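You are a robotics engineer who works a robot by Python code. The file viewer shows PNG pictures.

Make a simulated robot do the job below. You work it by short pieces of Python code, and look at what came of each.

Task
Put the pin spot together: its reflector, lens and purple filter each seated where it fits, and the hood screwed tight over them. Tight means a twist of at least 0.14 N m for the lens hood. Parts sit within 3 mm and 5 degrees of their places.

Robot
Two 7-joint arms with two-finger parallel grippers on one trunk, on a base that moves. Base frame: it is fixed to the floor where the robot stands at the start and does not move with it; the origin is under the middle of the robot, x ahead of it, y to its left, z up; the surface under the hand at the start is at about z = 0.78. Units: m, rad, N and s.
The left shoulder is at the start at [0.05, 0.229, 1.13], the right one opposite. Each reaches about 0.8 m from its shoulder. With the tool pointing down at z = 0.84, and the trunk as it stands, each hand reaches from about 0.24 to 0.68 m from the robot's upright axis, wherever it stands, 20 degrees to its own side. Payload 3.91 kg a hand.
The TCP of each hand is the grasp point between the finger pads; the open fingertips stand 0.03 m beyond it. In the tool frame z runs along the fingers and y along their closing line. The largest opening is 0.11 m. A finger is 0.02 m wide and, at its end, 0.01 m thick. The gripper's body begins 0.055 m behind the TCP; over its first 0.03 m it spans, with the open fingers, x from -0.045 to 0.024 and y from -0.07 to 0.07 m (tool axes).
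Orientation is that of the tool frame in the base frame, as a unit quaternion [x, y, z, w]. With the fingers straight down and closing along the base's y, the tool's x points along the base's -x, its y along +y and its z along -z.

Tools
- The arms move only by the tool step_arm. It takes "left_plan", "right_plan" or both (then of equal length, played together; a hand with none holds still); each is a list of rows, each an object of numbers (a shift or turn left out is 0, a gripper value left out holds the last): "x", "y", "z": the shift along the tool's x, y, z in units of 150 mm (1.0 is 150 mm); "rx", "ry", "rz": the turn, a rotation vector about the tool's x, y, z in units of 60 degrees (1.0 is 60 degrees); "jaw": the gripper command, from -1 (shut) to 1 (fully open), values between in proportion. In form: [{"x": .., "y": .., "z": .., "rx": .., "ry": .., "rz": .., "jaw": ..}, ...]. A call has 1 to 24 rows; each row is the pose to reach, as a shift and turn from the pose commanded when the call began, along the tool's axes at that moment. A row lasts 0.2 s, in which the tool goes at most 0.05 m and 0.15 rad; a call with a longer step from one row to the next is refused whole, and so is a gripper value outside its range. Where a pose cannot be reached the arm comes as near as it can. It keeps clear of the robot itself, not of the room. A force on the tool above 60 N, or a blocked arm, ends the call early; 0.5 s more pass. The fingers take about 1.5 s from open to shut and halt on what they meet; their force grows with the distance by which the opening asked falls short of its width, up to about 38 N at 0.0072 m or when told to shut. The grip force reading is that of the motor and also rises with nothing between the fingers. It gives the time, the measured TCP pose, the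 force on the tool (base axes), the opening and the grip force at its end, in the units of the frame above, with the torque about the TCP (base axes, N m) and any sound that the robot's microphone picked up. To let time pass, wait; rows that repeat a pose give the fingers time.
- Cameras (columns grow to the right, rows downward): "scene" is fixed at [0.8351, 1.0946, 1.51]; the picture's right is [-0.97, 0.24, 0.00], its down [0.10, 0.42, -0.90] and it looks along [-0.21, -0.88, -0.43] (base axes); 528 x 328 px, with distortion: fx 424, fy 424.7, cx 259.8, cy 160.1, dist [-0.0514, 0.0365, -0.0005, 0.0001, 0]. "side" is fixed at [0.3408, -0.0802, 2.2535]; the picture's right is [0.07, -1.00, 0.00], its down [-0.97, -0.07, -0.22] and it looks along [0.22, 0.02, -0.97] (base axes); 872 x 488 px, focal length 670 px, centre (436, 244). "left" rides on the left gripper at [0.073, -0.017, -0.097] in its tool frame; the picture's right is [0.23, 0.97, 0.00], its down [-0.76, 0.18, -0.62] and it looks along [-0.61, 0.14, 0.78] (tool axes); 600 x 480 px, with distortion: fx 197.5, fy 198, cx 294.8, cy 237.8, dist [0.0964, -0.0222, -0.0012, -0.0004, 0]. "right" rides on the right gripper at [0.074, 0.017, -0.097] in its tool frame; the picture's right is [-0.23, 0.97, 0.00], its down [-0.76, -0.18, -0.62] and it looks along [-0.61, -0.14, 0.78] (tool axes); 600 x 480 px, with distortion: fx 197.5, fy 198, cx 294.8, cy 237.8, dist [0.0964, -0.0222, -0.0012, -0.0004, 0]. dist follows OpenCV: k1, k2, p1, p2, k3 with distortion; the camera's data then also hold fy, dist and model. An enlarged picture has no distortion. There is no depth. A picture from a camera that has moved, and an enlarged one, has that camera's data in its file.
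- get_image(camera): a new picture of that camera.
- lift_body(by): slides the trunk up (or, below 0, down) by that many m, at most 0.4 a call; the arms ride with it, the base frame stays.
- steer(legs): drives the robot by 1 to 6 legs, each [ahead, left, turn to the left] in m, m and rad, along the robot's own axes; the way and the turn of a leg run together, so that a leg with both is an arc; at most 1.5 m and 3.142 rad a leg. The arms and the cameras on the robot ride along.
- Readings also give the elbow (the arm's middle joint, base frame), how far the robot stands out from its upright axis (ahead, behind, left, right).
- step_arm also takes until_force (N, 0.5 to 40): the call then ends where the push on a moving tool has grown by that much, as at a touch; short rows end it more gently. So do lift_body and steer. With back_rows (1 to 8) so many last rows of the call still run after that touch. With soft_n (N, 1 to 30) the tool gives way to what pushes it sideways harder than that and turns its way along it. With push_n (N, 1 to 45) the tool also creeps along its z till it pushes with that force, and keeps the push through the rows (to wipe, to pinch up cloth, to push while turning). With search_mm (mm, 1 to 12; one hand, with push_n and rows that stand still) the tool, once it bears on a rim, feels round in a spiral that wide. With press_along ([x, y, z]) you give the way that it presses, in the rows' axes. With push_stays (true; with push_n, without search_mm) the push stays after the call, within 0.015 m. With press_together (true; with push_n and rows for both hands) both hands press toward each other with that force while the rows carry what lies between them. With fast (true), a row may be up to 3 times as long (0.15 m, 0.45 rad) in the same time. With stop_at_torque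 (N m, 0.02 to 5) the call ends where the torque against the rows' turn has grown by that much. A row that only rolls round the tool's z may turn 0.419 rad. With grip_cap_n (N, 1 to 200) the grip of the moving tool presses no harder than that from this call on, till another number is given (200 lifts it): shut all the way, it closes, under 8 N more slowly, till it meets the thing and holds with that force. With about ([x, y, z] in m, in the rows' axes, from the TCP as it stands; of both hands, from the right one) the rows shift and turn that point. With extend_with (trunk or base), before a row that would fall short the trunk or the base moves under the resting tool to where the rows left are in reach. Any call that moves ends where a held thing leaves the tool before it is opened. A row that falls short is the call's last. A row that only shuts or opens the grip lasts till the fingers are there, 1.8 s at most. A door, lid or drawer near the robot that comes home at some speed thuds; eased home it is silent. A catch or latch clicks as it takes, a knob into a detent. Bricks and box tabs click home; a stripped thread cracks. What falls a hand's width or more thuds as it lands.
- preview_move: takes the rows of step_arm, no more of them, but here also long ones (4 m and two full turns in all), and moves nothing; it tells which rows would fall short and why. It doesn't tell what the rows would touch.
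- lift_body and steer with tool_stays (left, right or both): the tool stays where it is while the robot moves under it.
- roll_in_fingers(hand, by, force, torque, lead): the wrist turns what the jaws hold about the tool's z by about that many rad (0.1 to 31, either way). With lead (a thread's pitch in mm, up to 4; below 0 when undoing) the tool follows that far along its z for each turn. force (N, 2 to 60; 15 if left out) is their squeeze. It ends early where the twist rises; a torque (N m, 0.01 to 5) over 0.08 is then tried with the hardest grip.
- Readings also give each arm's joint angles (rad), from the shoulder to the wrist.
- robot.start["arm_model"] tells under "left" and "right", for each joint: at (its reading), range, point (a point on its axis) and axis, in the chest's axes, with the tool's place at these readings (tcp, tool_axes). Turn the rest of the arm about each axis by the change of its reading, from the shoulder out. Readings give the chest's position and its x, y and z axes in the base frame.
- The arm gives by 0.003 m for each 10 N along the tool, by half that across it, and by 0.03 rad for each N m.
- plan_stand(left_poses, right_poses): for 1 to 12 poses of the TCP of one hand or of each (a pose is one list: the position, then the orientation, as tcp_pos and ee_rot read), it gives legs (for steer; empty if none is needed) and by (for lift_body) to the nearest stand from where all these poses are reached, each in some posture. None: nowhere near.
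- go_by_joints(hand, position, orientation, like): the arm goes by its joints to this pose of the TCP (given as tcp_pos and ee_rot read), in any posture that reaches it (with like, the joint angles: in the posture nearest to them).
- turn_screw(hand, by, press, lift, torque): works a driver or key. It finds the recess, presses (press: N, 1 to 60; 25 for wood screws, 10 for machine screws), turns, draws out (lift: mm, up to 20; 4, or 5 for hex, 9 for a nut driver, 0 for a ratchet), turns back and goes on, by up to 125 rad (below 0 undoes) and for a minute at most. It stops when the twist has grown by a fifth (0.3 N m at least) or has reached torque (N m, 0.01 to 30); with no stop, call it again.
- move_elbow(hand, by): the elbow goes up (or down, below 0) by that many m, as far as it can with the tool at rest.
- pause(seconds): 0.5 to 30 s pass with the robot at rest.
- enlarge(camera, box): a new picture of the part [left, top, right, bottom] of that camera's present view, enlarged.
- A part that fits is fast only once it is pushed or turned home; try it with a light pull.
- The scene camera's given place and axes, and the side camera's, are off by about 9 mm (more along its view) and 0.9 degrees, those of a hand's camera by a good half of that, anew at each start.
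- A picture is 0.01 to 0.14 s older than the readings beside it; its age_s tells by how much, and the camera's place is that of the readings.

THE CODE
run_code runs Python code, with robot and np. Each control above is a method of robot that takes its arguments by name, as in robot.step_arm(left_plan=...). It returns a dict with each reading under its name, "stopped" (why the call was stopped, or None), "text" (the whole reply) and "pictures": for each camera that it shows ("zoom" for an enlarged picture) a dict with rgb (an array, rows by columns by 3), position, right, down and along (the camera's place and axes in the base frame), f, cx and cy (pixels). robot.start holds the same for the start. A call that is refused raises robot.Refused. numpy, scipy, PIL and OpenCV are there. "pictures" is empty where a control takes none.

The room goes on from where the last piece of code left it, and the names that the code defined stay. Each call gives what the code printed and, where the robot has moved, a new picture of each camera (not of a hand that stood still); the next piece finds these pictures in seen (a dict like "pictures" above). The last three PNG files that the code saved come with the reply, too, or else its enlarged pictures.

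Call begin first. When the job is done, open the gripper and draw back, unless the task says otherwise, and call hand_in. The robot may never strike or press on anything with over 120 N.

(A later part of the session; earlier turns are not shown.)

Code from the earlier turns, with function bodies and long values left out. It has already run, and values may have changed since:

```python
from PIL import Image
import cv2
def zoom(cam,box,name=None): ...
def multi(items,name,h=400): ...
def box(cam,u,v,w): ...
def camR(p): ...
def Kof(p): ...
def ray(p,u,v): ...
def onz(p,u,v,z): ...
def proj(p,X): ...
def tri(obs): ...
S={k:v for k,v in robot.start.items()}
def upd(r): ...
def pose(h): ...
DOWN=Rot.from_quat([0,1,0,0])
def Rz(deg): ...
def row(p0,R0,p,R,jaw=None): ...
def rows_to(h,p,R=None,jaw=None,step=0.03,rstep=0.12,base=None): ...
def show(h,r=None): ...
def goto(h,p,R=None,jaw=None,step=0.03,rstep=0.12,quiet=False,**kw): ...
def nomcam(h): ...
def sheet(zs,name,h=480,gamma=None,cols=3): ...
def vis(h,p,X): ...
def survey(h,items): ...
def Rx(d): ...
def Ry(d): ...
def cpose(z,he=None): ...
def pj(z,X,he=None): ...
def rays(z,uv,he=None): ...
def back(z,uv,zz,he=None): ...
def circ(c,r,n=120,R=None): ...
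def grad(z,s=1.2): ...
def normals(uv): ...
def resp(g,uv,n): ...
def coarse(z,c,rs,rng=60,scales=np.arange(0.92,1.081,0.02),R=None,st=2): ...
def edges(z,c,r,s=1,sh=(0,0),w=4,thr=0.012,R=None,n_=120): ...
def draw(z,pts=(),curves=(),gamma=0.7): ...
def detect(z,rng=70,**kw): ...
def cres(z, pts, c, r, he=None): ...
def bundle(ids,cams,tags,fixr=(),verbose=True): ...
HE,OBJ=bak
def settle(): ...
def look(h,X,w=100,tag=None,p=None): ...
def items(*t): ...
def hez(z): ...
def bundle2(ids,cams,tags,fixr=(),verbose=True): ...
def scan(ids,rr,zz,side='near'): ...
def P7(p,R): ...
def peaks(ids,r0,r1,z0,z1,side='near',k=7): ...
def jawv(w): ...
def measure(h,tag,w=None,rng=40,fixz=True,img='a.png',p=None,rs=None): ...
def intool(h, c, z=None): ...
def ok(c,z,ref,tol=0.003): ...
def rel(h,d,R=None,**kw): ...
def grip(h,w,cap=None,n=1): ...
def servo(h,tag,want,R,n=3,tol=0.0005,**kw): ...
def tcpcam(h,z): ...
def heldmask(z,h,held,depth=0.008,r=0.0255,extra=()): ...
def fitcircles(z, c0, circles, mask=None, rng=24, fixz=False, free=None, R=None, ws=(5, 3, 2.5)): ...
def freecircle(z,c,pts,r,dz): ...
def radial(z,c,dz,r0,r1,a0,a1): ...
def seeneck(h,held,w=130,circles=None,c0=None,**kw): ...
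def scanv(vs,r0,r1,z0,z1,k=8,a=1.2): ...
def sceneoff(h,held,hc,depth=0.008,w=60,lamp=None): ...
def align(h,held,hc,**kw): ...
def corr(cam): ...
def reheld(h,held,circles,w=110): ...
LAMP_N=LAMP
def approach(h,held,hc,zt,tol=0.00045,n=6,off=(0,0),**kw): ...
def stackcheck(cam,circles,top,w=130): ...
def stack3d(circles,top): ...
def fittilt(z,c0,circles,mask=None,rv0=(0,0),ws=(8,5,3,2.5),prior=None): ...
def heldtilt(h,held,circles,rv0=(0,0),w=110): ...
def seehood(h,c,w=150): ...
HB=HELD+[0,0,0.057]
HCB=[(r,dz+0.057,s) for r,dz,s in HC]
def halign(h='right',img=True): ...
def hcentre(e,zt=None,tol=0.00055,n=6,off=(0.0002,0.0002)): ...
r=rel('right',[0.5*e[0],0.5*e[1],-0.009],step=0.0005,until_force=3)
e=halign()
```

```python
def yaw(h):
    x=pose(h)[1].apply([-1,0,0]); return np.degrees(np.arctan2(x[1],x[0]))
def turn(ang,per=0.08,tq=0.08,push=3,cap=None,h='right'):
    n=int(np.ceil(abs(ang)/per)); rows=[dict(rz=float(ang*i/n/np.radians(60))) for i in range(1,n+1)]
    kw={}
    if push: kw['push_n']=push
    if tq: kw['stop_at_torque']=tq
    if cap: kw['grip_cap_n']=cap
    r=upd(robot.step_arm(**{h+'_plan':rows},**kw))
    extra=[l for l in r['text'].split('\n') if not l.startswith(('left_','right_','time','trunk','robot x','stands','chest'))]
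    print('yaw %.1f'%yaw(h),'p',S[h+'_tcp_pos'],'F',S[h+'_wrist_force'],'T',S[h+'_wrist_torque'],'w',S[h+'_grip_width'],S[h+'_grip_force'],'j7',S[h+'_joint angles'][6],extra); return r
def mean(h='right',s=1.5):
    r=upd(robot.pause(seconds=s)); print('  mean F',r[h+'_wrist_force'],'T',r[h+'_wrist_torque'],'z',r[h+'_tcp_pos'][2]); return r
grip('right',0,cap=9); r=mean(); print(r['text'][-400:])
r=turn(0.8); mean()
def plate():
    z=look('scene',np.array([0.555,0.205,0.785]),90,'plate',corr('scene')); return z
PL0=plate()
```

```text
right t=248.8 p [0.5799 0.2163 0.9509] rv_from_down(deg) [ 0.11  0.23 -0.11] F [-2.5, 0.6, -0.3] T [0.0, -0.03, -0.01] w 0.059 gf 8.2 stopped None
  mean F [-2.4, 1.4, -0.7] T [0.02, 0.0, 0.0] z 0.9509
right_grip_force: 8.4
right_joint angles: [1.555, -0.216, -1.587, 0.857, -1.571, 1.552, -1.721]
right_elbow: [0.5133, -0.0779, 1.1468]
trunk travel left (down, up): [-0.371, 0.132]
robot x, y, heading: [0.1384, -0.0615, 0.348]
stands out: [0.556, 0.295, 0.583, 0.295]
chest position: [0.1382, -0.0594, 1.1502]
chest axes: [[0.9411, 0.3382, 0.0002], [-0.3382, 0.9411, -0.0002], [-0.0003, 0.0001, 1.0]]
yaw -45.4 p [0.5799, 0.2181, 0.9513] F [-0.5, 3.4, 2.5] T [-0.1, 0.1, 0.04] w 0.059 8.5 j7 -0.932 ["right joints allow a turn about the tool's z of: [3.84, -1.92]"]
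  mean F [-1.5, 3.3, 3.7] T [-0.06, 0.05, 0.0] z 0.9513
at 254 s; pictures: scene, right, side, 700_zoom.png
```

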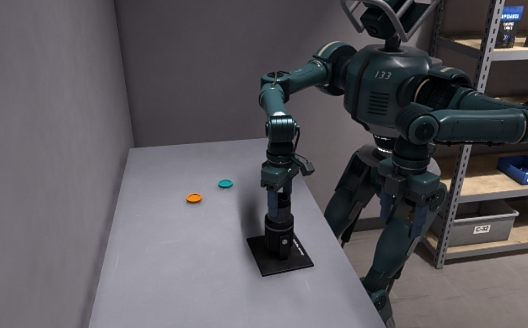

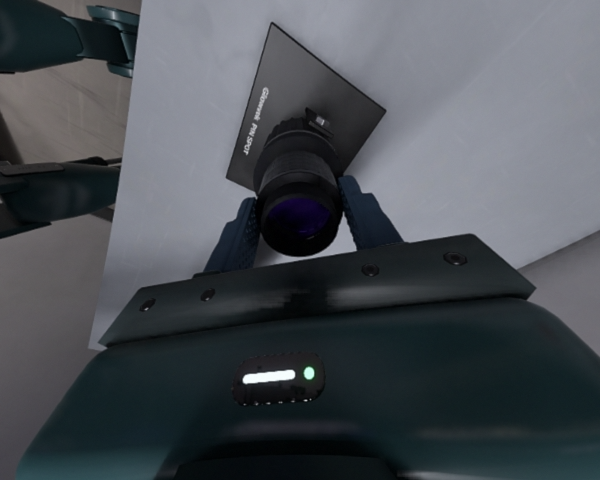

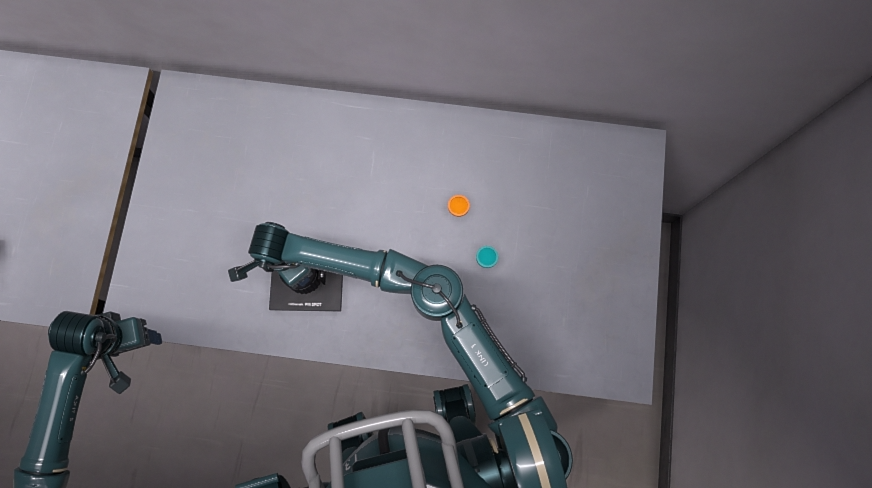

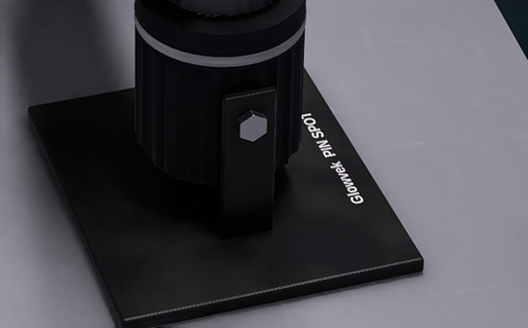

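```python
def hheight(h='right'):
    N=OBJ['neck']['c']; p=corr(h)
    z=look(h,N+[0,0,-0.024],130,'neck',p)
    m=heldmask(z,h,HB+[0,0,-0.0414],depth=0.0414,r=0.0295,extra=[(0.024,-0.0156)])
    c=fitcircles(z,N,LAMP_N[2:],m,rng=24)
    zh=look(h,N+[0,0,0.028],170,'held',p)
    hb=fitcircles(zh,c+[0,0,-0.008],HCB,heldmask(zh,h,None),rng=15)
    print('  hood rim - neck mm',(hb-c)*1000,z['fit'],zh['fit'],'in tool',intool(h,hb,zh)*1000); return hb-c,z,zh
def platemove():
    z=plate(); a=cv2.cvtColor(PL0['rgb'],cv2.COLOR_RGB2GRAY).astype(np.float32); b=cv2.cvtColor(z['rgb'],cv2.COLOR_RGB2GRAY).astype(np.float32); out=[]
    for (u,v) in[(420,265),(125,305),(335,165)]:
        T=a[v-18:v+18,u-18:u+18]; A=b[max(v-60,0):v+60,u-60:u+60]; M=cv2.matchTemplate(A,T,cv2.TM_CCOEFF_NORMED); j,i=np.unravel_index(M.argmax(),M.shape)
        out.append((int(i+u-60-(u-18)),int(j+max(v-60,0)-(v-18))))
    print('  plate shift px (0.45 mm each)',out)
def turn(ang,per=0.08,tq=0.08,push=3,cap=None,h='right',relief=True):
    n=int(np.ceil(abs(ang)/per)); F=np.array(S[h+'_wrist_force'])*[1,1,0]
    d=pose(h)[1].inv().apply(F*0.00015)/0.15 if relief and np.linalg.norm(F)>2 else np.zeros(3)
    rows=[dict(x=float(d[0]*min(1,i/3)),y=float(d[1]*min(1,i/3)),rz=float(ang*i/n/np.radians(60))) for i in range(1,n+1)]
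    kw={}
    if push: kw['push_n']=push
    if tq: kw['stop_at_torque']=tq
    if cap: kw['grip_cap_n']=cap
    r=upd(robot.step_arm(**{h+'_plan':rows},**kw))
    extra=[l for l in r['text'].split('\n') if not l.startswith(('left_','right_','time','trunk','robot x','stands','chest'))]
    print('yaw %.1f'%yaw(h),'p',S[h+'_tcp_pos'],'F',S[h+'_wrist_force'],'T',S[h+'_wrist_torque'],'w',S[h+'_grip_width'],S[h+'_grip_force'],'j7',S[h+'_joint angles'][6],extra); return r
d,z,zh=hheight()
for k in range(3):
    r=turn(0.8); mean(); d,z,zh=hheight(); platemove()
    if r['stopped']: break
sheet([z['im'],zh['im']],'a.png')
```

```text
hood rim - neck mm [ 0.0958  0.0313 -6.11  ] (np.float64(0.04), [69, 59, 59]) (np.float64(0.07), [121, 56, 15, 32, 57]) in tool [-0.7734  0.4556 49.5186]
yaw -91.3 p [0.5809, 0.2174, 0.9495] F [2.1, 3.6, 1.2] T [0.06, 0.03, 0.08] w 0.059 8.8 j7 -0.127 ["right joints allow a turn about the tool's z of: [3.142, -2.793]"]
  mean F [2.3, 3.9, 2.2] T [0.08, 0.06, 0.02] z 0.9495
  hood rim - neck mm [-0.0039 -0.0071 -6.5711] (np.float64(0.07), [56, 61, 57]) (np.float64(0.08), [118, 57, 34, 40, 62]) in tool [-0.4828  0.4493 49.3145]
  plate shift px (0.45 mm each) [(0, 0), (0, 0), (0, 0)]
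yaw -137.5 p [0.5823, 0.2178, 0.9494] F [2.4, 1.1, 3.0] T [-0.08, -0.16, 0.0] w 0.059 8.2 j7 0.67 ["right joints allow a turn about the tool's z of: [2.269, -3.665]"]
  mean F [3.0, 0.0, 1.5] T [0.01, -0.01, 0.05] z 0.9494
  hood rim - neck mm [ 0.0068  0.0228 -6.4279] (np.float64(0.07), [70, 51, 56]) (np.float64(0.07), [118, 57, 37, 34, 63]) in tool [-0.2066  0.4802 49.1445]
  plate shift px (0.45 mm each) [(0, 0), (0, 0), (0, 0)]
yaw 176.4 p [0.5815, 0.2163, 0.9496] F [2.1, -2.9, 3.7] T [0.05, -0.07, 0.07] w 0.059 8.2 j7 1.475 ["right joints allow a turn about the tool's z of: [1.396, -4.363]"]
  mean F [3.6, -3.5, 3.0] T [0.04, -0.03, 0.05] z 0.9496
  hood rim - neck mm [-0.0011 -0.0519 -6.6302] (np.float64(0.07), [74, 60, 60]) (np.float64(0.1), [134, 51, 34, 36, 63]) in tool [-0.1357  0.5956 49.0337]
  plate shift px (0.45 mm each) [(0, 0), (0, 0), (0, 0)]
at 266 s; pictures: scene, right, side, a.png
```

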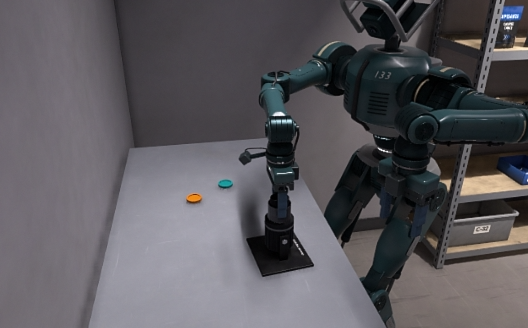

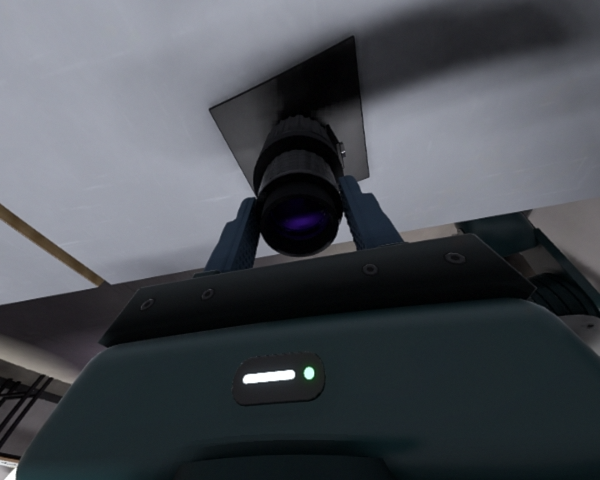

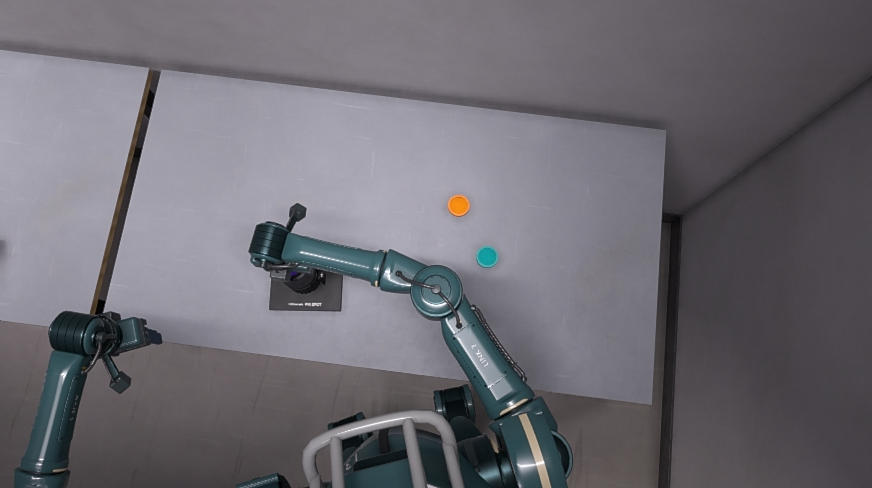

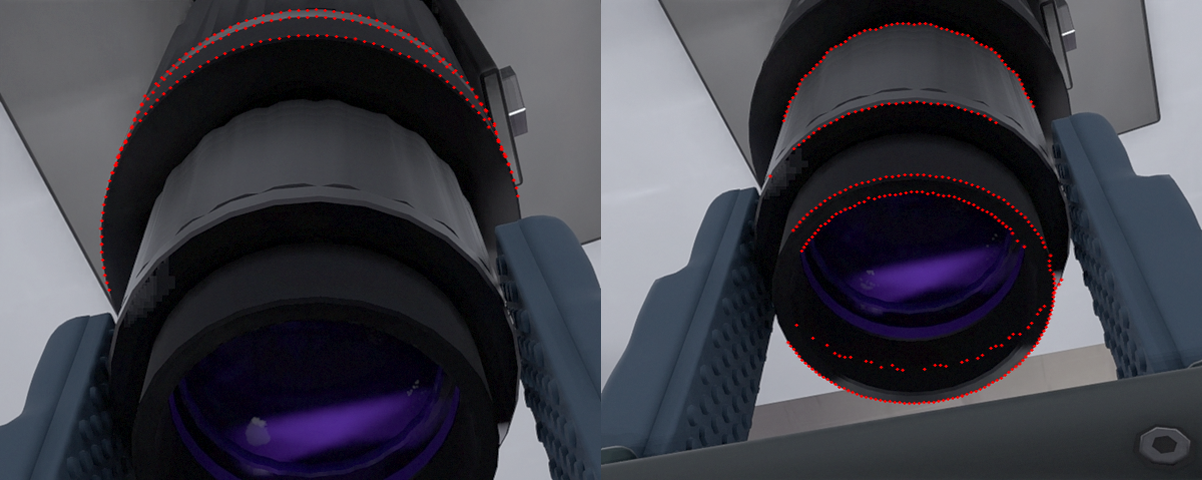

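```python
def rewind(to_j7=-2.45,h='right'):
    grip(h,0.072)
    ang=to_j7-S[h+'_joint angles'][6]; n=int(np.ceil(abs(ang)/0.25))
    r=upd(robot.step_arm(**{h+'_plan':[dict(rz=float(ang*i/n/np.radians(60))) for i in range(1,n+1)]})); settle(); show(h,r)
    for k in range(3):
        d,z,zh=hheight(); pt,Rt=tcpcam(h,zh); t=intool(h,OBJ_HB(z,d),zh)
        e=t-np.array([-0.0003,0.0004,0.0494])
        if np.abs(e).max()<0.0007: break
        p0,R0=pose(h); goto(h,p0+R0.apply(e),Rz(yaw(h))*DOWN,step=0.002,until_force=4); settle()
    return d
def hheight(h='right'):
    N=OBJ['neck']['c']; p=corr(h)
    z=look(h,N+[0,0,-0.024],130,'neck',p)
    m=heldmask(z,h,HB+[0,0,-0.0414],depth=0.0414,r=0.0295,extra=[(0.024,-0.0156)])
    c=fitcircles(z,N,LAMP_N[2:],m,rng=24); z['c']=c
    zh=look(h,N+[0,0,0.028],170,'held',p)
    hb=fitcircles(zh,c+[0,0,-0.008],HCB,heldmask(zh,h,None),rng=15)
    print('  hood rim - neck mm',(hb-c)*1000,z['fit'],zh['fit'],'in tool',intool(h,hb,zh)*1000); return hb-c,z,zh
def OBJ_HB(z,d): return z['c']+d
d=rewind()
grip('right',0,cap=9); mean()
for k in range(5):
    r=turn(0.8); m=mean(); d,z,zh=hheight(); platemove()
    if r['stopped'] or m['right_wrist_torque'][2]>0.1: break
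sheet([z['im'],zh['im']],'a.png')
```

```text
right t=266.9 p [0.5812 0.2163 0.9495] rv_from_down(deg) [ -0.    -0.   176.22] F [-0.3, 1.1, -0.4] T [-0.03, -0.01, 0.0] w 0.0721 gf 0.2 stopped None
right t=271.0 p [0.5816 0.2165 0.9497] rv_from_down(deg) [ 0.    0.23 41.73] F [0.6, -0.4, -0.1] T [-0.01, 0.03, 0.01] w 0.0721 gf 0.1 stopped None
  hood rim - neck mm [-0.0525 -0.0297 -6.4479] (np.float64(0.05), [77, 54, 53]) (np.float64(0.07), [138, 59, 43, 52, 52]) in tool [ 1.1512  0.025  48.7487]
right t=271.5 p [0.5801 0.2163 0.9491] rv_from_down(deg) [ 0.    0.35 41.58] F [-0.2, 0.1, 0.5] T [0.0, 0.01, -0.01] w 0.0721 gf 0.0 stopped None
  hood rim - neck mm [-0.1335 -0.0338 -6.5078] (np.float64(0.06), [76, 57, 56]) (np.float64(0.07), [138, 62, 39, 55, 51]) in tool [-0.1601 -0.142  48.7512]
right t=273.4 p [0.5804 0.2154 0.9499] rv_from_down(deg) [ 0.12  0.   41.73] F [0.0, -0.7, 0.0] T [0.01, 0.0, -0.03] w 0.057 gf 10.4 stopped None
  mean F [0.1, -0.5, 0.1] T [0.03, 0.0, 0.03] z 0.9499
yaw -3.9 p [0.5794, 0.2164, 0.9502] F [-0.2, 1.0, 2.5] T [0.06, -0.02, 0.04] w 0.057 10.2 j7 -1.646 ["right joints allow a turn about the tool's z of: [4.538, -1.222]"]
  mean F [0.5, 0.7, 3.2] T [-0.02, 0.04, 0.01] z 0.9502
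  hood rim - neck mm [-0.0851 -0.0278 -7.0405] (np.float64(0.06), [66, 59, 60]) (np.float64(0.09), [131, 56, 33, 39, 48]) in tool [-0.0729  0.3517 49.2787]
  plate shift px (0.45 mm each) [(0, 0), (0, 0), (0, 0)]
yaw -49.8 p [0.5808, 0.2179, 0.9509] F [2.0, 4.2, 2.8] T [-0.02, 0.05, 0.04] w 0.057 10.1 j7 -0.848 ["right joints allow a turn about the tool's z of: [3.84, -2.094]"]
  mean F [1.7, 3.1, 1.9] T [-0.06, 0.07, 0.03] z 0.9509
  hood rim - neck mm [ 0.09   -0.0665 -7.2263] (np.float64(0.05), [68, 58, 55]) (np.float64(0.08), [120, 55, 14, 33, 56]) in tool [-0.3291  0.3344 49.4817]
  plate shift px (0.45 mm each) [(0, 0), (0, 0), (0, 0)]
yaw -95.8 p [0.5816, 0.2174, 0.9482] F [2.5, 2.8, 3.2] T [0.04, 0.11, 0.03] w 0.057 10.2 j7 -0.047 ["right joints allow a turn about the tool's z of: [2.967, -2.967]"]
  mean F [3.4, 2.3, 2.0] T [0.02, 0.09, 0.05] z 0.9482
  hood rim - neck mm [-0.0129 -0.0795 -7.2617] (np.float64(0.07), [55, 62, 58]) (np.float64(0.09), [114, 56, 35, 29, 63]) in tool [-0.4907  0.4003 49.1796]
  plate shift px (0.45 mm each) [(0, 0), (0, 0), (0, 0)]
yaw -141.5 p [0.5823, 0.2173, 0.9489] F [2.1, 0.9, 2.3] T [-0.18, -0.2, 0.03] w 0.057 10.6 j7 0.747 ["right joints allow a turn about the tool's z of: [2.269, -3.665]"]
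  mean F [1.7, 0.1, 2.4] T [-0.07, -0.18, 0.01] z 0.9488
  hood rim - neck mm [ 0.0725 -0.1038 -7.2022] (np.float64(0.07), [73, 56, 59]) (np.float64(0.08), [112, 52, 36, 32, 62]) in tool [-0.1978  0.5685 48.7394]
  plate shift px (0.45 mm each) [(0, 0), (0, 0), (0, 0)]
yaw 172.5 p [0.5816, 0.2151, 0.9479] F [2.4, 1.5, 3.9] T [-0.08, -0.09, 0.03] w 0.0572 10.1 j7 1.546 ["right joints allow a turn about the tool's z of: [1.396, -4.538]"]
  mean F [3.0, -1.1, 3.3] T [-0.01, -0.05, 0.02] z 0.9479
  hood rim - neck mm [-0.0015 -0.0304 -7.4619] (np.float64(0.06), [75, 59, 59]) (np.float64(0.09), [128, 51, 31, 32, 63]) in tool [ 0.1225  0.6299 48.5873]
  plate shift px (0.45 mm each) [(0, 0), (0, 0), (0, 0)]
at 294 s; pictures: scene, right, side, a.png
```

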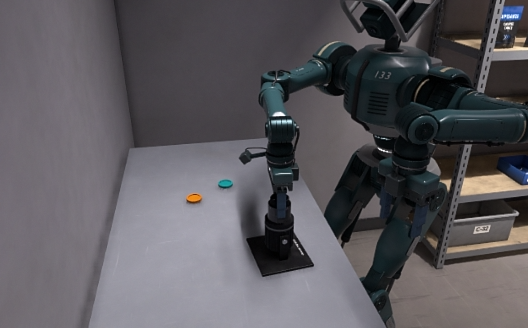

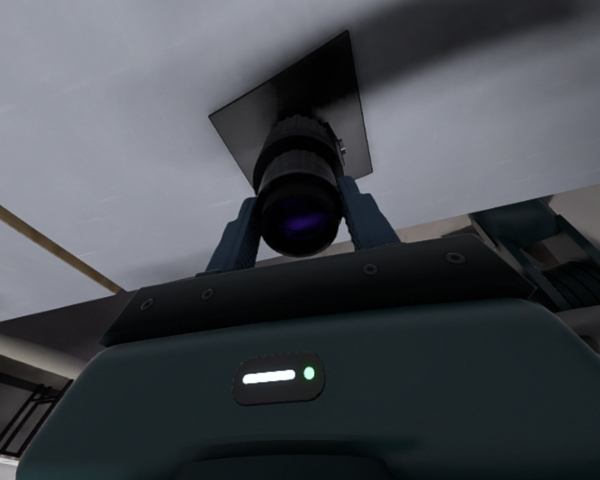

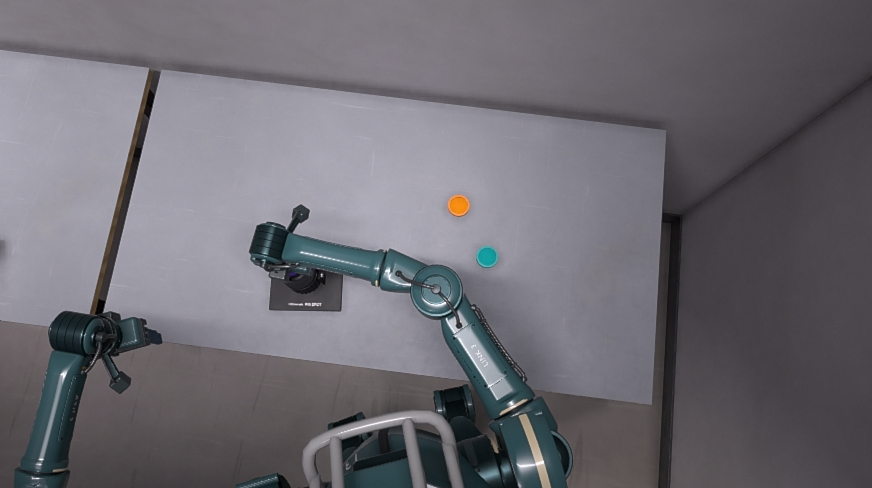

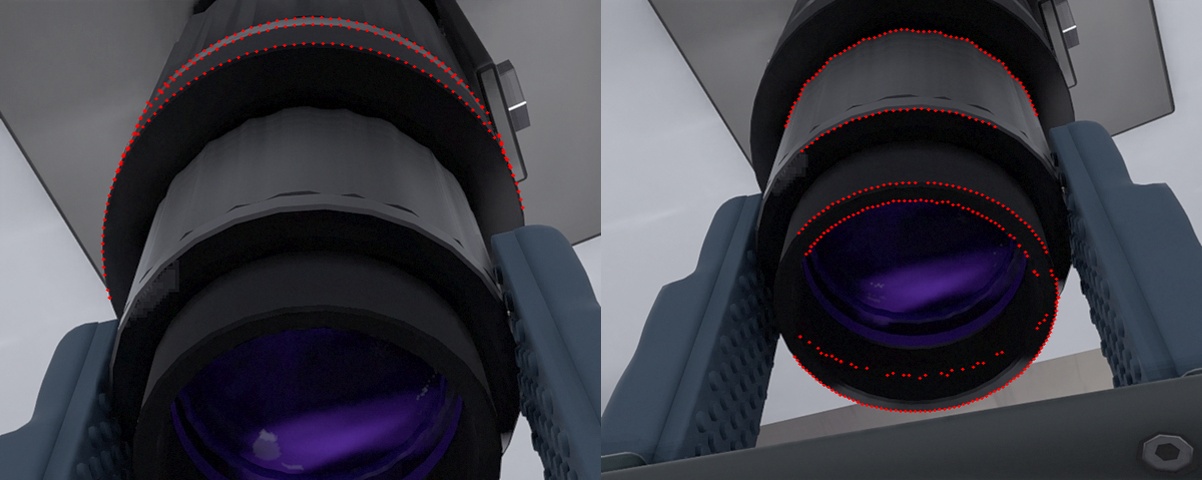

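```python
def stroke():
    d=rewind()
    grip('right',0,cap=9); mean()
    for k in range(5):
        r=turn(0.8); m=mean(); d,z,zh=hheight(); platemove()
        if r['stopped'] or m['right_wrist_torque'][2]>0.1: break
    sheet([z['im'],zh['im']],'a.png'); return r,m
r,m=stroke()
```

```text
right t=294.9 p [0.5802 0.217  0.9468] rv_from_down(deg) [  0.17  -0.17 172.55] F [0.0, -0.5, 0.8] T [-0.01, -0.03, 0.02] w 0.072 gf 0.0 stopped None
right t=299.3 p [0.5807 0.2169 0.9471] rv_from_down(deg) [ 0.35 -0.12 42.09] F [0.4, 0.0, 0.4] T [0.0, 0.0, -0.04] w 0.072 gf 0.0 stopped None
  hood rim - neck mm [-0.1599  0.0547 -7.1843] (np.float64(0.05), [75, 55, 49]) (np.float64(0.08), [136, 57, 41, 57, 53]) in tool [ 1.3535  0.2082 46.7954]
right t=299.9 p [0.5806 0.2155 0.9487] rv_from_down(deg) [-0.12  0.23 41.94] F [-0.8, 0.3, -0.1] T [0.03, 0.0, -0.01] w 0.072 gf 0.1 stopped None
  hood rim - neck mm [-0.1444 -0.003  -7.2487] (np.float64(0.06), [75, 56, 57]) (np.float64(0.08), [137, 60, 43, 51, 55]) in tool [-0.1287  0.1521 48.8434]
right t=301.8 p [0.5807 0.2153 0.9486] rv_from_down(deg) [-0.23  0.12 41.94] F [1.3, -0.9, -0.2] T [0.0, 0.0, 0.01] w 0.059 gf 10.7 stopped None
  mean F [1.0, 0.2, -0.3] T [0.0, -0.01, 0.0] z 0.9486
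yaw -3.8 p [0.5804, 0.216, 0.9484] F [-0.5, 3.8, 2.7] T [-0.04, -0.05, 0.03] w 0.059 10.5 j7 -1.653 ["right joints allow a turn about the tool's z of: [4.538, -1.222]"]
  mean F [2.5, 2.9, 2.4] T [-0.06, -0.01, 0.02] z 0.9484
  hood rim - neck mm [ 0.0109 -0.0035 -7.6746] (np.float64(0.06), [64, 56, 59]) (np.float64(0.09), [133, 57, 36, 39, 50]) in tool [-0.106   0.5502 48.6795]
  plate shift px (0.45 mm each) [(0, 0), (0, 0), (0, 0)]
yaw -49.8 p [0.5811, 0.2157, 0.9483] F [0.9, 4.4, 4.3] T [-0.07, 0.07, 0.02] w 0.059 10.8 j7 -0.852 ["right joints allow a turn about the tool's z of: [3.84, -2.094]"]
  mean F [1.2, 4.0, 4.4] T [-0.07, 0.04, -0.02] z 0.9483
  hood rim - neck mm [-0.0333  0.0475 -7.6372] (np.float64(0.05), [69, 59, 62]) (np.float64(0.07), [116, 54, 14, 35, 48]) in tool [-0.0751  0.4465 48.648 ]
  plate shift px (0.45 mm each) [(0, 0), (0, 0), (0, 0)]
yaw -95.8 p [0.58, 0.2174, 0.9478] F [0.4, 3.2, 1.9] T [-0.03, 0.0, 0.0] w 0.059 10.9 j7 -0.054 ["right joints allow a turn about the tool's z of: [2.967, -2.793]"]
  mean F [0.4, 3.6, 1.9] T [0.02, -0.01, 0.02] z 0.9478
  hood rim - neck mm [ 0.0959 -0.1225 -7.8247] (np.float64(0.07), [59, 62, 58]) (np.float64(0.08), [119, 56, 34, 34, 59]) in tool [-0.2209  0.5281 48.7233]
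  plate shift px (0.45 mm each) [(0, 0), (0, 0), (0, 0)]
yaw -141.5 p [0.5817, 0.2175, 0.9475] F [2.6, 0.0, 1.9] T [0.01, 0.04, 0.02] w 0.0589 10.3 j7 0.738 ["right joints allow a turn about the tool's z of: [2.269, -3.665]"]
  mean F [2.1, 1.1, 2.7] T [-0.01, 0.03, 0.06] z 0.9476
  hood rim - neck mm [-0.0394 -0.0584 -7.8534] (np.float64(0.06), [72, 54, 59]) (np.float64(0.07), [117, 54, 38, 29, 63]) in tool [-0.1034  0.3596 48.6092]
  plate shift px (0.45 mm each) [(0, 0), (0, 0), (0, 0)]
yaw 172.8 p [0.5819, 0.2164, 0.9472] F [2.7, -3.3, 3.1] T [0.13, 0.0, 0.06] w 0.0589 10.9 j7 1.538 ["right joints allow a turn about the tool's z of: [1.396, -4.538]"]
  mean F [1.6, -3.1, 3.2] T [0.06, -0.01, 0.04] z 0.9472
  hood rim - neck mm [-0.084  -0.0222 -8.1145] (np.float64(0.07), [73, 61, 60]) (np.float64(0.07), [128, 55, 33, 32, 62]) in tool [-0.2126  0.4416 48.5406]
  plate shift px (0.45 mm each) [(0, 0), (0, 0), (0, 0)]
at 323 s; pictures: scene, side, a.png
```

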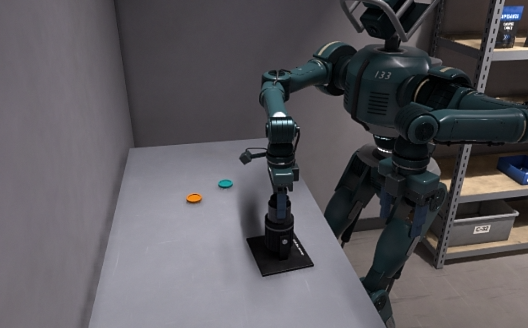

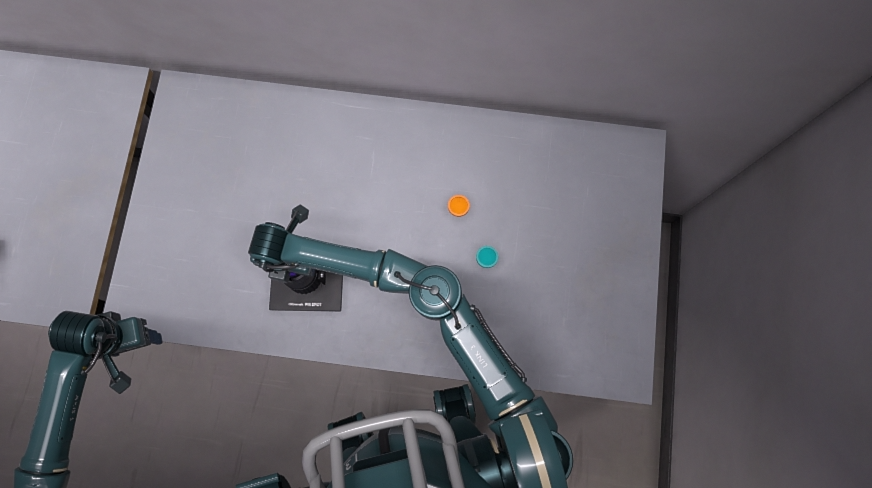

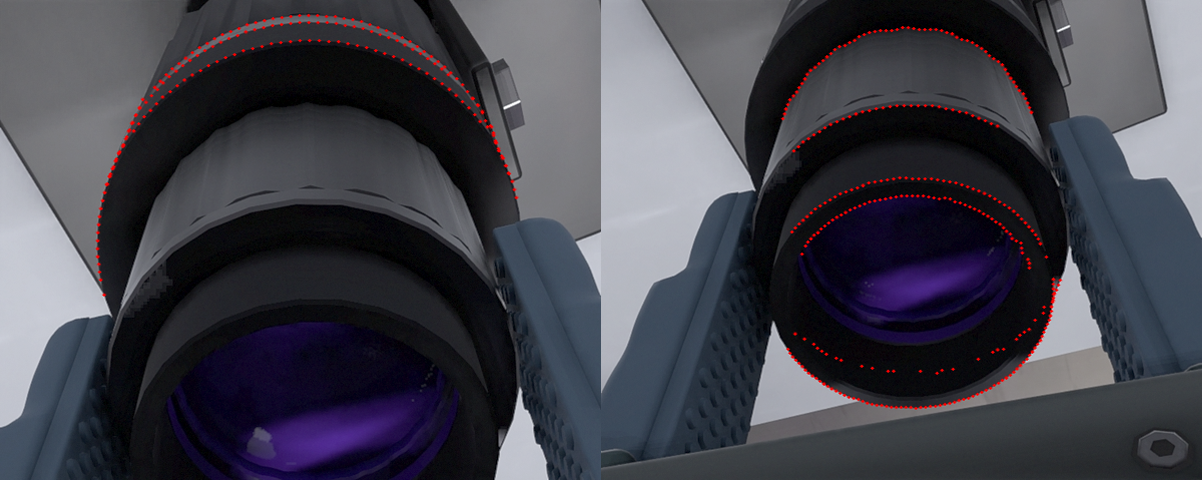

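```python
r,m=stroke()
```

```text
right t=323.8 p [0.5819 0.2162 0.9472] rv_from_down(deg) [ -0.35   0.17 172.78] F [0.1, 0.1, 0.2] T [-0.04, 0.02, -0.01] w 0.0718 gf 0.1 stopped None
right t=327.8 p [0.5807 0.2167 0.9451] rv_from_down(deg) [ 0.    0.12 41.22] F [0.3, 0.2, 0.3] T [-0.05, 0.01, 0.0] w 0.0718 gf 0.2 stopped None
  hood rim - neck mm [-0.1692  0.0332 -7.7637] (np.float64(0.06), [71, 56, 46]) (np.float64(0.07), [135, 60, 41, 47, 57]) in tool [ 1.5433  0.2531 46.3994]
right t=328.5 p [0.5794 0.2145 0.9495] rv_from_down(deg) [ 0.    0.   41.37] F [-0.3, 0.2, 0.6] T [0.02, 0.04, 0.02] w 0.0718 gf 0.1 stopped None
  hood rim - neck mm [-0.0288 -0.01   -7.8464] (np.float64(0.05), [70, 56, 59]) (np.float64(0.07), [145, 59, 41, 54, 60]) in tool [-0.5894  0.6134 49.6116]
right t=330.4 p [0.5796 0.2145 0.9493] rv_from_down(deg) [ 0.    0.12 41.33] F [0.3, 0.3, 0.7] T [0.04, 0.01, 0.03] w 0.0587 gf 7.0 stopped None
  mean F [-0.9, 0.6, -0.6] T [-0.02, 0.02, -0.03] z 0.9493
yaw -4.2 p [0.5781, 0.2163, 0.9477] F [-1.1, 3.2, 1.6] T [-0.03, -0.02, 0.03] w 0.0587 6.9 j7 -1.637 ["right joints allow a turn about the tool's z of: [4.538, -1.222]"]
  mean F [-1.0, 3.6, 1.5] T [0.02, 0.03, 0.03] z 0.9477
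  hood rim - neck mm [ 0.0617  0.0544 -8.4146] (np.float64(0.06), [66, 56, 61]) (np.float64(0.08), [132, 55, 34, 36, 57]) in tool [-0.4431  0.4934 49.1086]
  plate shift px (0.45 mm each) [(0, 0), (0, 0), (0, 0)]
yaw -50.4 p [0.5803, 0.2164, 0.9478] F [2.0, 7.3, 2.3] T [-0.03, 0.05, 0.04] w 0.0585 6.8 j7 -0.836 ["right joints allow a turn about the tool's z of: [3.84, -2.094]"]
  mean F [1.6, 7.0, 1.4] T [0.03, 0.03, 0.0] z 0.9478
  hood rim - neck mm [-0.0904  0.1082 -7.9566] (np.float64(0.05), [67, 56, 61]) (np.float64(0.07), [121, 54, 10, 32, 52]) in tool [-0.3365  0.2895 48.25  ]
  plate shift px (0.45 mm each) [(0, 0), (0, 0), (0, 0)]
yaw -96.3 p [0.5812, 0.2159, 0.9457] F [2.8, 2.7, 3.5] T [0.06, -0.02, 0.06] w 0.0584 6.0 j7 -0.045 ["right joints allow a turn about the tool's z of: [2.967, -2.967]"]
  mean F [2.4, 3.0, 4.2] T [0.06, 0.02, 0.03] z 0.9457
  hood rim - neck mm [ 0.0073 -0.0593 -8.519 ] (np.float64(0.06), [56, 61, 58]) (np.float64(0.07), [118, 57, 34, 29, 50]) in tool [ 0.1236  0.4515 47.8091]
  plate shift px (0.45 mm each) [(0, 0), (0, 0), (0, 0)]
yaw -142.1 p [0.5817, 0.2155, 0.9455] F [2.1, 0.9, 2.5] T [0.02, 0.04, 0.0] w 0.0584 5.8 j7 0.756 ["right joints allow a turn about the tool's z of: [2.269, -3.665]"]
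  mean F [2.2, 0.8, 3.9] T [0.01, 0.02, -0.01] z 0.9455
  hood rim - neck mm [ 0.0575 -0.1087 -8.4814] (np.float64(0.06), [74, 54, 58]) (np.float64(0.08), [120, 55, 38, 38, 58]) in tool [-0.0622  0.4595 47.7184]
  plate shift px (0.45 mm each) [(0, 0), (0, 0), (0, 0)]
yaw 171.9 p [0.5817, 0.2165, 0.946] F [1.1, -1.7, 3.6] T [0.05, 0.02, 0.04] w 0.0584 5.6 j7 1.555 ["right joints allow a turn about the tool's z of: [1.396, -4.538]"]
  mean F [1.1, -2.3, 3.9] T [0.04, 0.02, 0.05] z 0.946
  hood rim - neck mm [ 0.0775 -0.0076 -8.5406] (np.float64(0.06), [73, 57, 61]) (np.float64(0.08), [132, 54, 34, 34, 63]) in tool [-0.0262  0.3686 47.469 ]
  plate shift px (0.45 mm each) [(0, 0), (0, 0), (0, 0)]
at 351 s; pictures: scene, side, a.png
```

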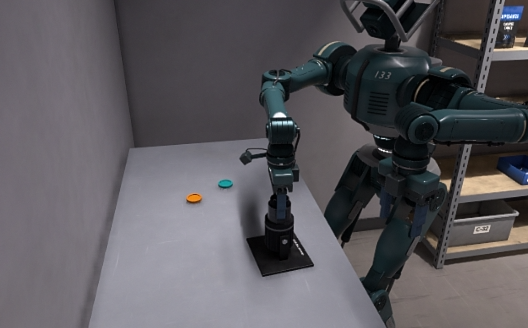

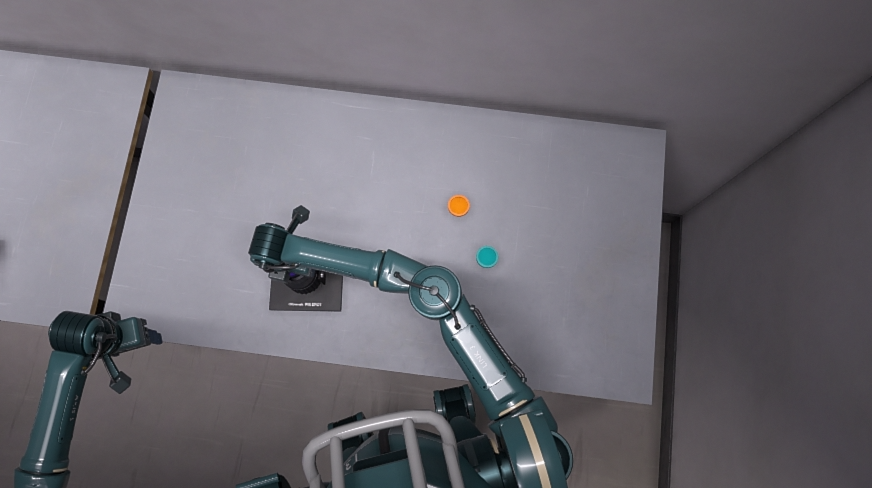

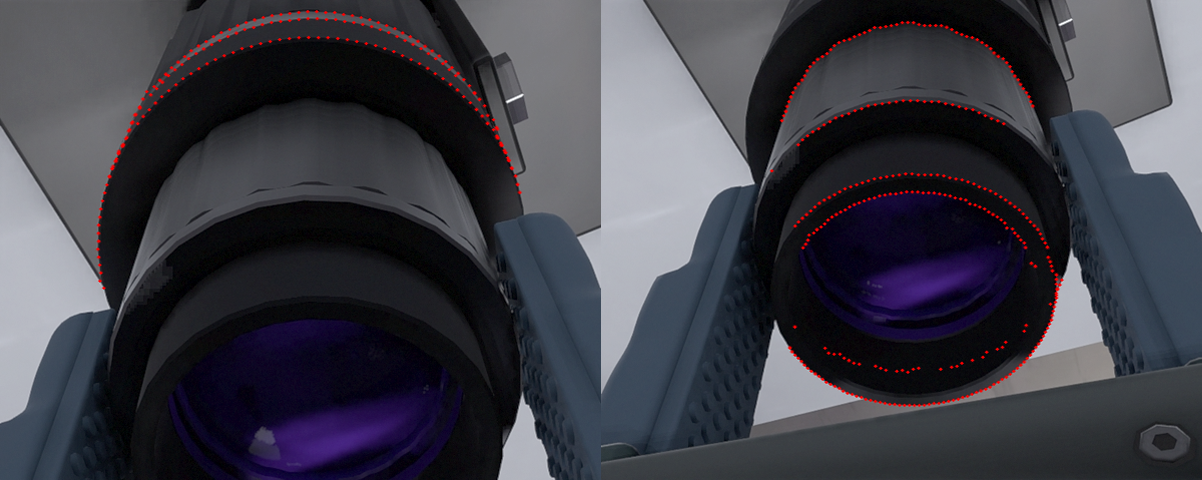

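```python
def stroke():
    d=rewind()
    grip('right',0,cap=11); mean()
    for k in range(5):
        r=turn(0.8,per=0.06); m=mean(); d,z,zh=hheight(); platemove()
        if r['stopped'] or m['right_wrist_torque'][2]>0.1: break
    sheet([z['im'],zh['im']],'a.png'); return r,m
for j in range(2):
    r,m=stroke()
    if r['stopped'] or m['right_wrist_torque'][2]>0.1: break
```

```text
right t=352.4 p [0.5816 0.2164 0.9459] rv_from_down(deg) [ -0.52   0.34 171.85] F [0.1, 0.9, -0.7] T [0.02, 0.01, 0.03] w 0.0724 gf 0.1 stopped None
right t=356.7 p [0.5808 0.2164 0.9448] rv_from_down(deg) [-0.23 -0.23 41.73] F [-0.8, 0.9, 0.6] T [-0.02, -0.02, 0.01] w 0.0724 gf 0.0 stopped None
  hood rim - neck mm [-0.0627  0.1253 -8.6366] (np.float64(0.07), [73, 56, 50]) (np.float64(0.08), [132, 63, 41, 49, 53]) in tool [ 1.5174 -0.3991 46.4377]
right t=357.4 p [0.5794 0.2161 0.9479] rv_from_down(deg) [ 0.23  0.   41.84] F [0.9, 0.1, 0.0] T [-0.02, 0.04, 0.0] w 0.0724 gf 0.0 stopped None
  hood rim - neck mm [-0.0861  0.0803 -8.5765] (np.float64(0.07), [76, 55, 57]) (np.float64(0.07), [139, 60, 44, 55, 55]) in tool [ 0.1932 -0.0101 48.9015]
right t=359.5 p [0.5799 0.2157 0.9478] rv_from_down(deg) [ 0.23  0.   41.73] F [2.8, -0.4, 0.1] T [-0.04, 0.01, -0.02] w 0.0578 gf 10.5 stopped None
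  mean F [3.2, -0.4, 0.2] T [0.02, -0.04, 0.02] z 0.9478
yaw -3.9 p [0.5796, 0.2162, 0.9476] F [0.7, 0.4, 5.6] T [0.02, 0.0, 0.05] w 0.058 10.5 j7 -1.653 ["right joints allow a turn about the tool's z of: [4.712, -1.222]"]
  mean F [1.6, 0.3, 4.5] T [-0.02, 0.02, 0.01] z 0.9476
  hood rim - neck mm [ 0.0656  0.0746 -9.1166] (np.float64(0.06), [70, 59, 61]) (np.float64(0.08), [131, 55, 35, 38, 53]) in tool [ 0.2056  0.4782 48.7934]
  plate shift px (0.45 mm each) [(0, 0), (0, 0), (0, 0)]
yaw -49.9 p [0.5802, 0.2149, 0.9468] F [1.1, 2.5, 3.4] T [0.05, 0.12, 0.03] w 0.058 10.7 j7 -0.846 ["right joints allow a turn about the tool's z of: [3.84, -2.094]"]
  mean F [1.6, 2.2, 2.8] T [0.03, 0.0, 0.01] z 0.9468
  hood rim - neck mm [ 0.1225  0.0317 -8.7575] (np.float64(0.05), [68, 59, 61]) (np.float64(0.07), [116, 54, 15, 31, 58]) in tool [ 0.1357  0.3773 48.4282]
  plate shift px (0.45 mm each) [(0, 0), (0, 0), (0, 0)]
yaw -95.8 p [0.5807, 0.2148, 0.9463] F [0.3, 0.8, 3.2] T [-0.04, 0.02, 0.0] w 0.0577 9.8 j7 -0.051 ["right joints allow a turn about the tool's z of: [2.967, -2.793]"]
  mean F [-0.3, 0.9, 3.1] T [0.07, -0.04, 0.04] z 0.9463
  hood rim - neck mm [-0.064  -0.2277 -9.2946] (np.float64(0.06), [57, 61, 57]) (np.float64(0.07), [112, 57, 34, 34, 46]) in tool [ 0.2752  0.3707 48.0899]
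  plate shift px (0.45 mm each) [(0, 0), (0, 0), (0, 0)]
yaw -141.4 p [0.5807, 0.2168, 0.9465] F [-0.1, 0.8, 2.4] T [0.01, -0.06, 0.06] w 0.0574 9.5 j7 0.738 ["right joints allow a turn about the tool's z of: [2.269, -3.665]"]
  mean F [0.5, 1.0, 2.6] T [0.01, -0.02, 0.08] z 0.9465
  hood rim - neck mm [ 0.0112 -0.1194 -9.1475] (np.float64(0.07), [71, 52, 58]) (np.float64(0.07), [111, 53, 39, 34, 49]) in tool [ 0.5019  0.4908 47.8492]
  plate shift px (0.45 mm each) [(0, 0), (0, 0), (0, 0)]
yaw -150.2 p [0.5805, 0.2167, 0.9464] F [-0.5, 1.8, 1.1] T [-0.02, -0.03, -0.06] w 0.0572 8.9 j7 0.897 ["right joints allow a turn about the tool's z of: [2.094, -3.84]", 'stopped in row 4 (right hand): the torque grew by the amount asked; the commanded pose is now the measured one']
  mean F [0.2, 0.2, -0.4] T [-0.05, 0.02, -0.08] z 0.9464
  hood rim - neck mm [-0.0315 -0.1811 -9.1622] (np.float64(0.07), [71, 58, 57]) (np.float64(0.09), [126, 56, 36, 39, 59]) in tool [ 0.6367  0.4952 47.7598]
  plate shift px (0.45 mm each) [(0, 0), (0, 0), (0, 0)]
at 383 s; pictures: scene, right, side, a.png
```

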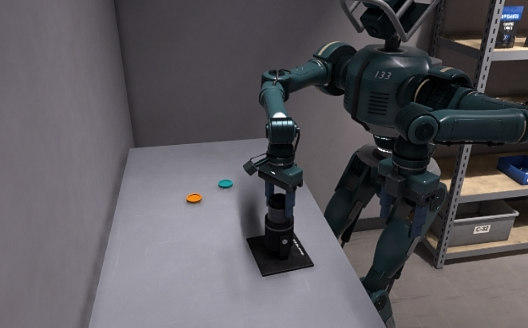

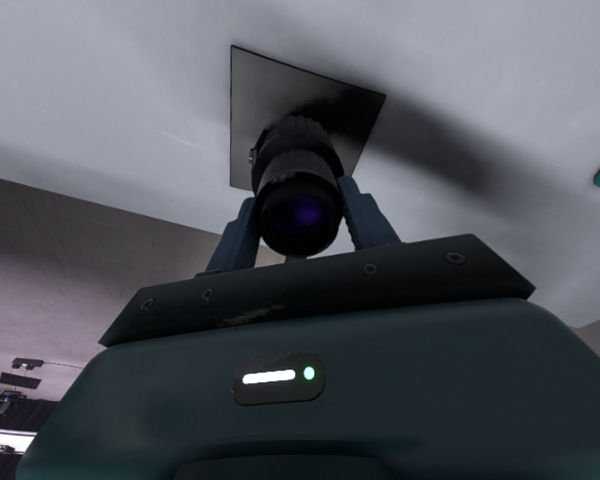

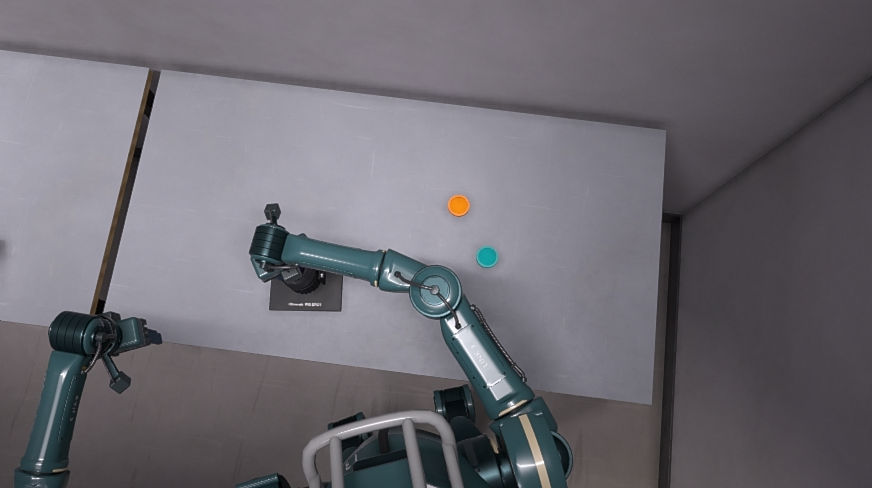

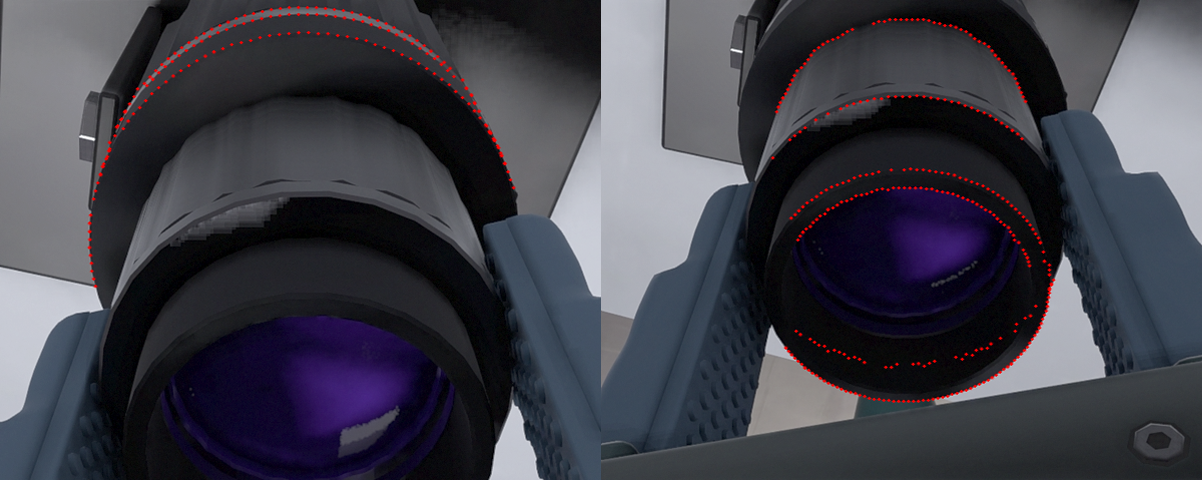

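```python
def tq(n=3,h='right'):
    v=[upd(robot.pause(seconds=1.0))[h+'_wrist_torque'][2] for i in range(n)]; print('   Tz',v,'mean %.3f'%np.mean(v),'yaw %.2f'%yaw(h),'F',S[h+'_wrist_force'],'grip',S[h+'_grip_width'],S[h+'_grip_force']); return np.mean(v)
grip('right',0,cap=14); T=tq()
for k in range(10):
    r=turn(0.02,per=0.005,tq=0.3,push=None,relief=False); T=tq()
    if T>0.12 or r['stopped']: break
platemove()
```

```text
right t=383.6 p [0.5805 0.2167 0.9464] rv_from_down(deg) [   0.16   -0.16 -150.2 ] F [-1.0, 0.2, 0.3] T [-0.03, -0.01, -0.02] w 0.0571 gf 11.0 stopped None
   Tz [-0.01, 0.01, 0.0] mean 0.000 yaw -150.20 F [0.5, -0.3, -1.0] grip 0.057 11.2
yaw -150.8 p [0.5805, 0.2167, 0.9464] F [0.5, -0.3, 0.2] T [0.0, 0.04, 0.16] w 0.057 11.1 j7 0.908 ["right joints allow a turn about the tool's z of: [2.094, -3.84]"]
   Tz [0.11, 0.14, 0.13] mean 0.127 yaw -150.82 F [-0.3, 0.2, -0.9] grip 0.057 11.3
  plate shift px (0.45 mm each) [(0, 0), (0, 0), (0, 0)]
at 391 s; pictures: scene, side, 932_zoom.png
```

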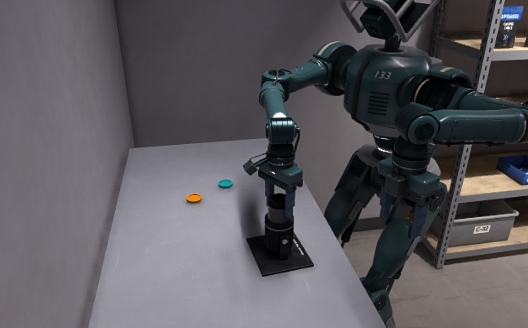

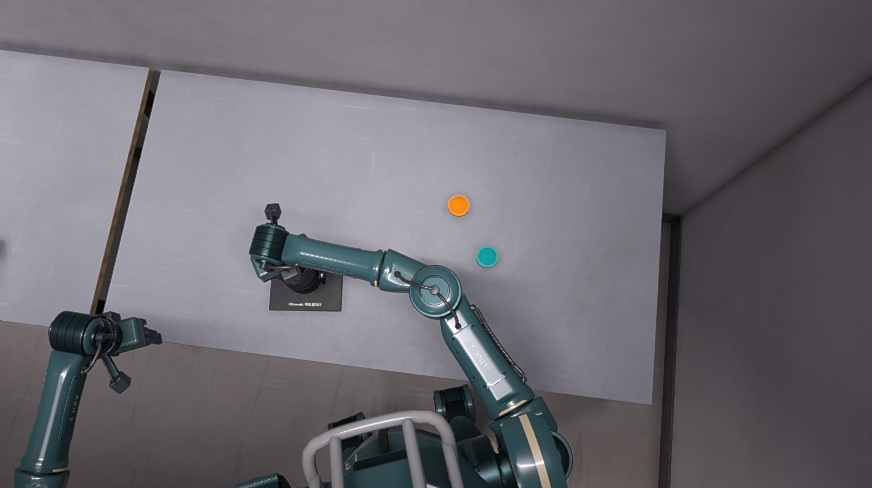

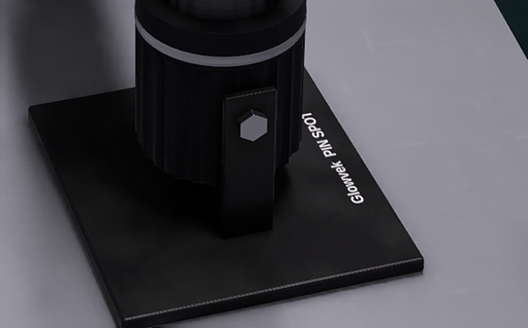

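```python
for k in range(12):
    r=turn(0.012,per=0.004,tq=None,push=None,relief=False); T=tq(4)
    if T>0.195 or r['stopped']: break
platemove(); d,z,zh=hheight(); Image.fromarray(zh['im']).save('a.png')
```

```text
yaw -151.4 p [0.5805, 0.2167, 0.9464] F [0.6, 0.4, -0.5] T [0.02, -0.02, 0.16] w 0.057 11.3 j7 0.918 ["right joints allow a turn about the tool's z of: [2.094, -3.84]"]
   Tz [0.18, 0.15, 0.19, 0.18] mean 0.175 yaw -151.51 F [0.2, 0.2, -0.1] grip 0.057 10.7
yaw -151.9 p [0.5805, 0.2167, 0.9464] F [-0.3, -0.1, 0.0] T [-0.01, 0.01, 0.19] w 0.057 11.2 j7 0.925 ["right joints allow a turn about the tool's z of: [2.094, -3.84]"]
   Tz [0.19, 0.18, 0.19, 0.14] mean 0.175 yaw -152.12 F [0.2, -0.1, 0.8] grip 0.057 11.2
yaw -152.9 p [0.5805, 0.2167, 0.9464] F [-2.2, -3.4, 0.6] T [0.07, -0.02, 0.2] w 0.0572 11.9 j7 0.941 ["right joints allow a turn about the tool's z of: [2.094, -3.84]"]
   Tz [0.16, 0.19, 0.16, 0.17] mean 0.170 yaw -153.04 F [-3.1, -3.1, -0.1] grip 0.0572 11.9
yaw -153.4 p [0.5806, 0.2167, 0.9464] F [-1.0, -2.7, -0.2] T [0.08, -0.02, 0.18] w 0.0572 11.6 j7 0.949 ["right joints allow a turn about the tool's z of: [2.094, -3.84]"]
   Tz [0.2, 0.17, 0.18, 0.23] mean 0.195 yaw -153.54 F [-1.1, -3.2, 0.1] grip 0.0572 11.4
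yaw -153.8 p [0.5806, 0.2168, 0.9464] F [-1.6, -3.4, 0.0] T [0.03, -0.02, 0.21] w 0.0572 10.9 j7 0.956 ["right joints allow a turn about the tool's z of: [1.92, -3.84]"]
   Tz [0.17, 0.18, 0.2, 0.24] mean 0.198 yaw -154.12 F [-0.7, -2.3, 0.0] grip 0.0572 11.5
  plate shift px (0.45 mm each) [(0, 0), (0, 0), (0, 0)]
  hood rim - neck mm [-0.0888 -0.0671 -9.5337] (np.float64(0.07), [70, 53, 58]) (np.float64(0.09), [128, 53, 38, 33, 59]) in tool [ 0.7679  0.4934 47.7985]
at 415 s; pictures: scene, right, side, a.png
```

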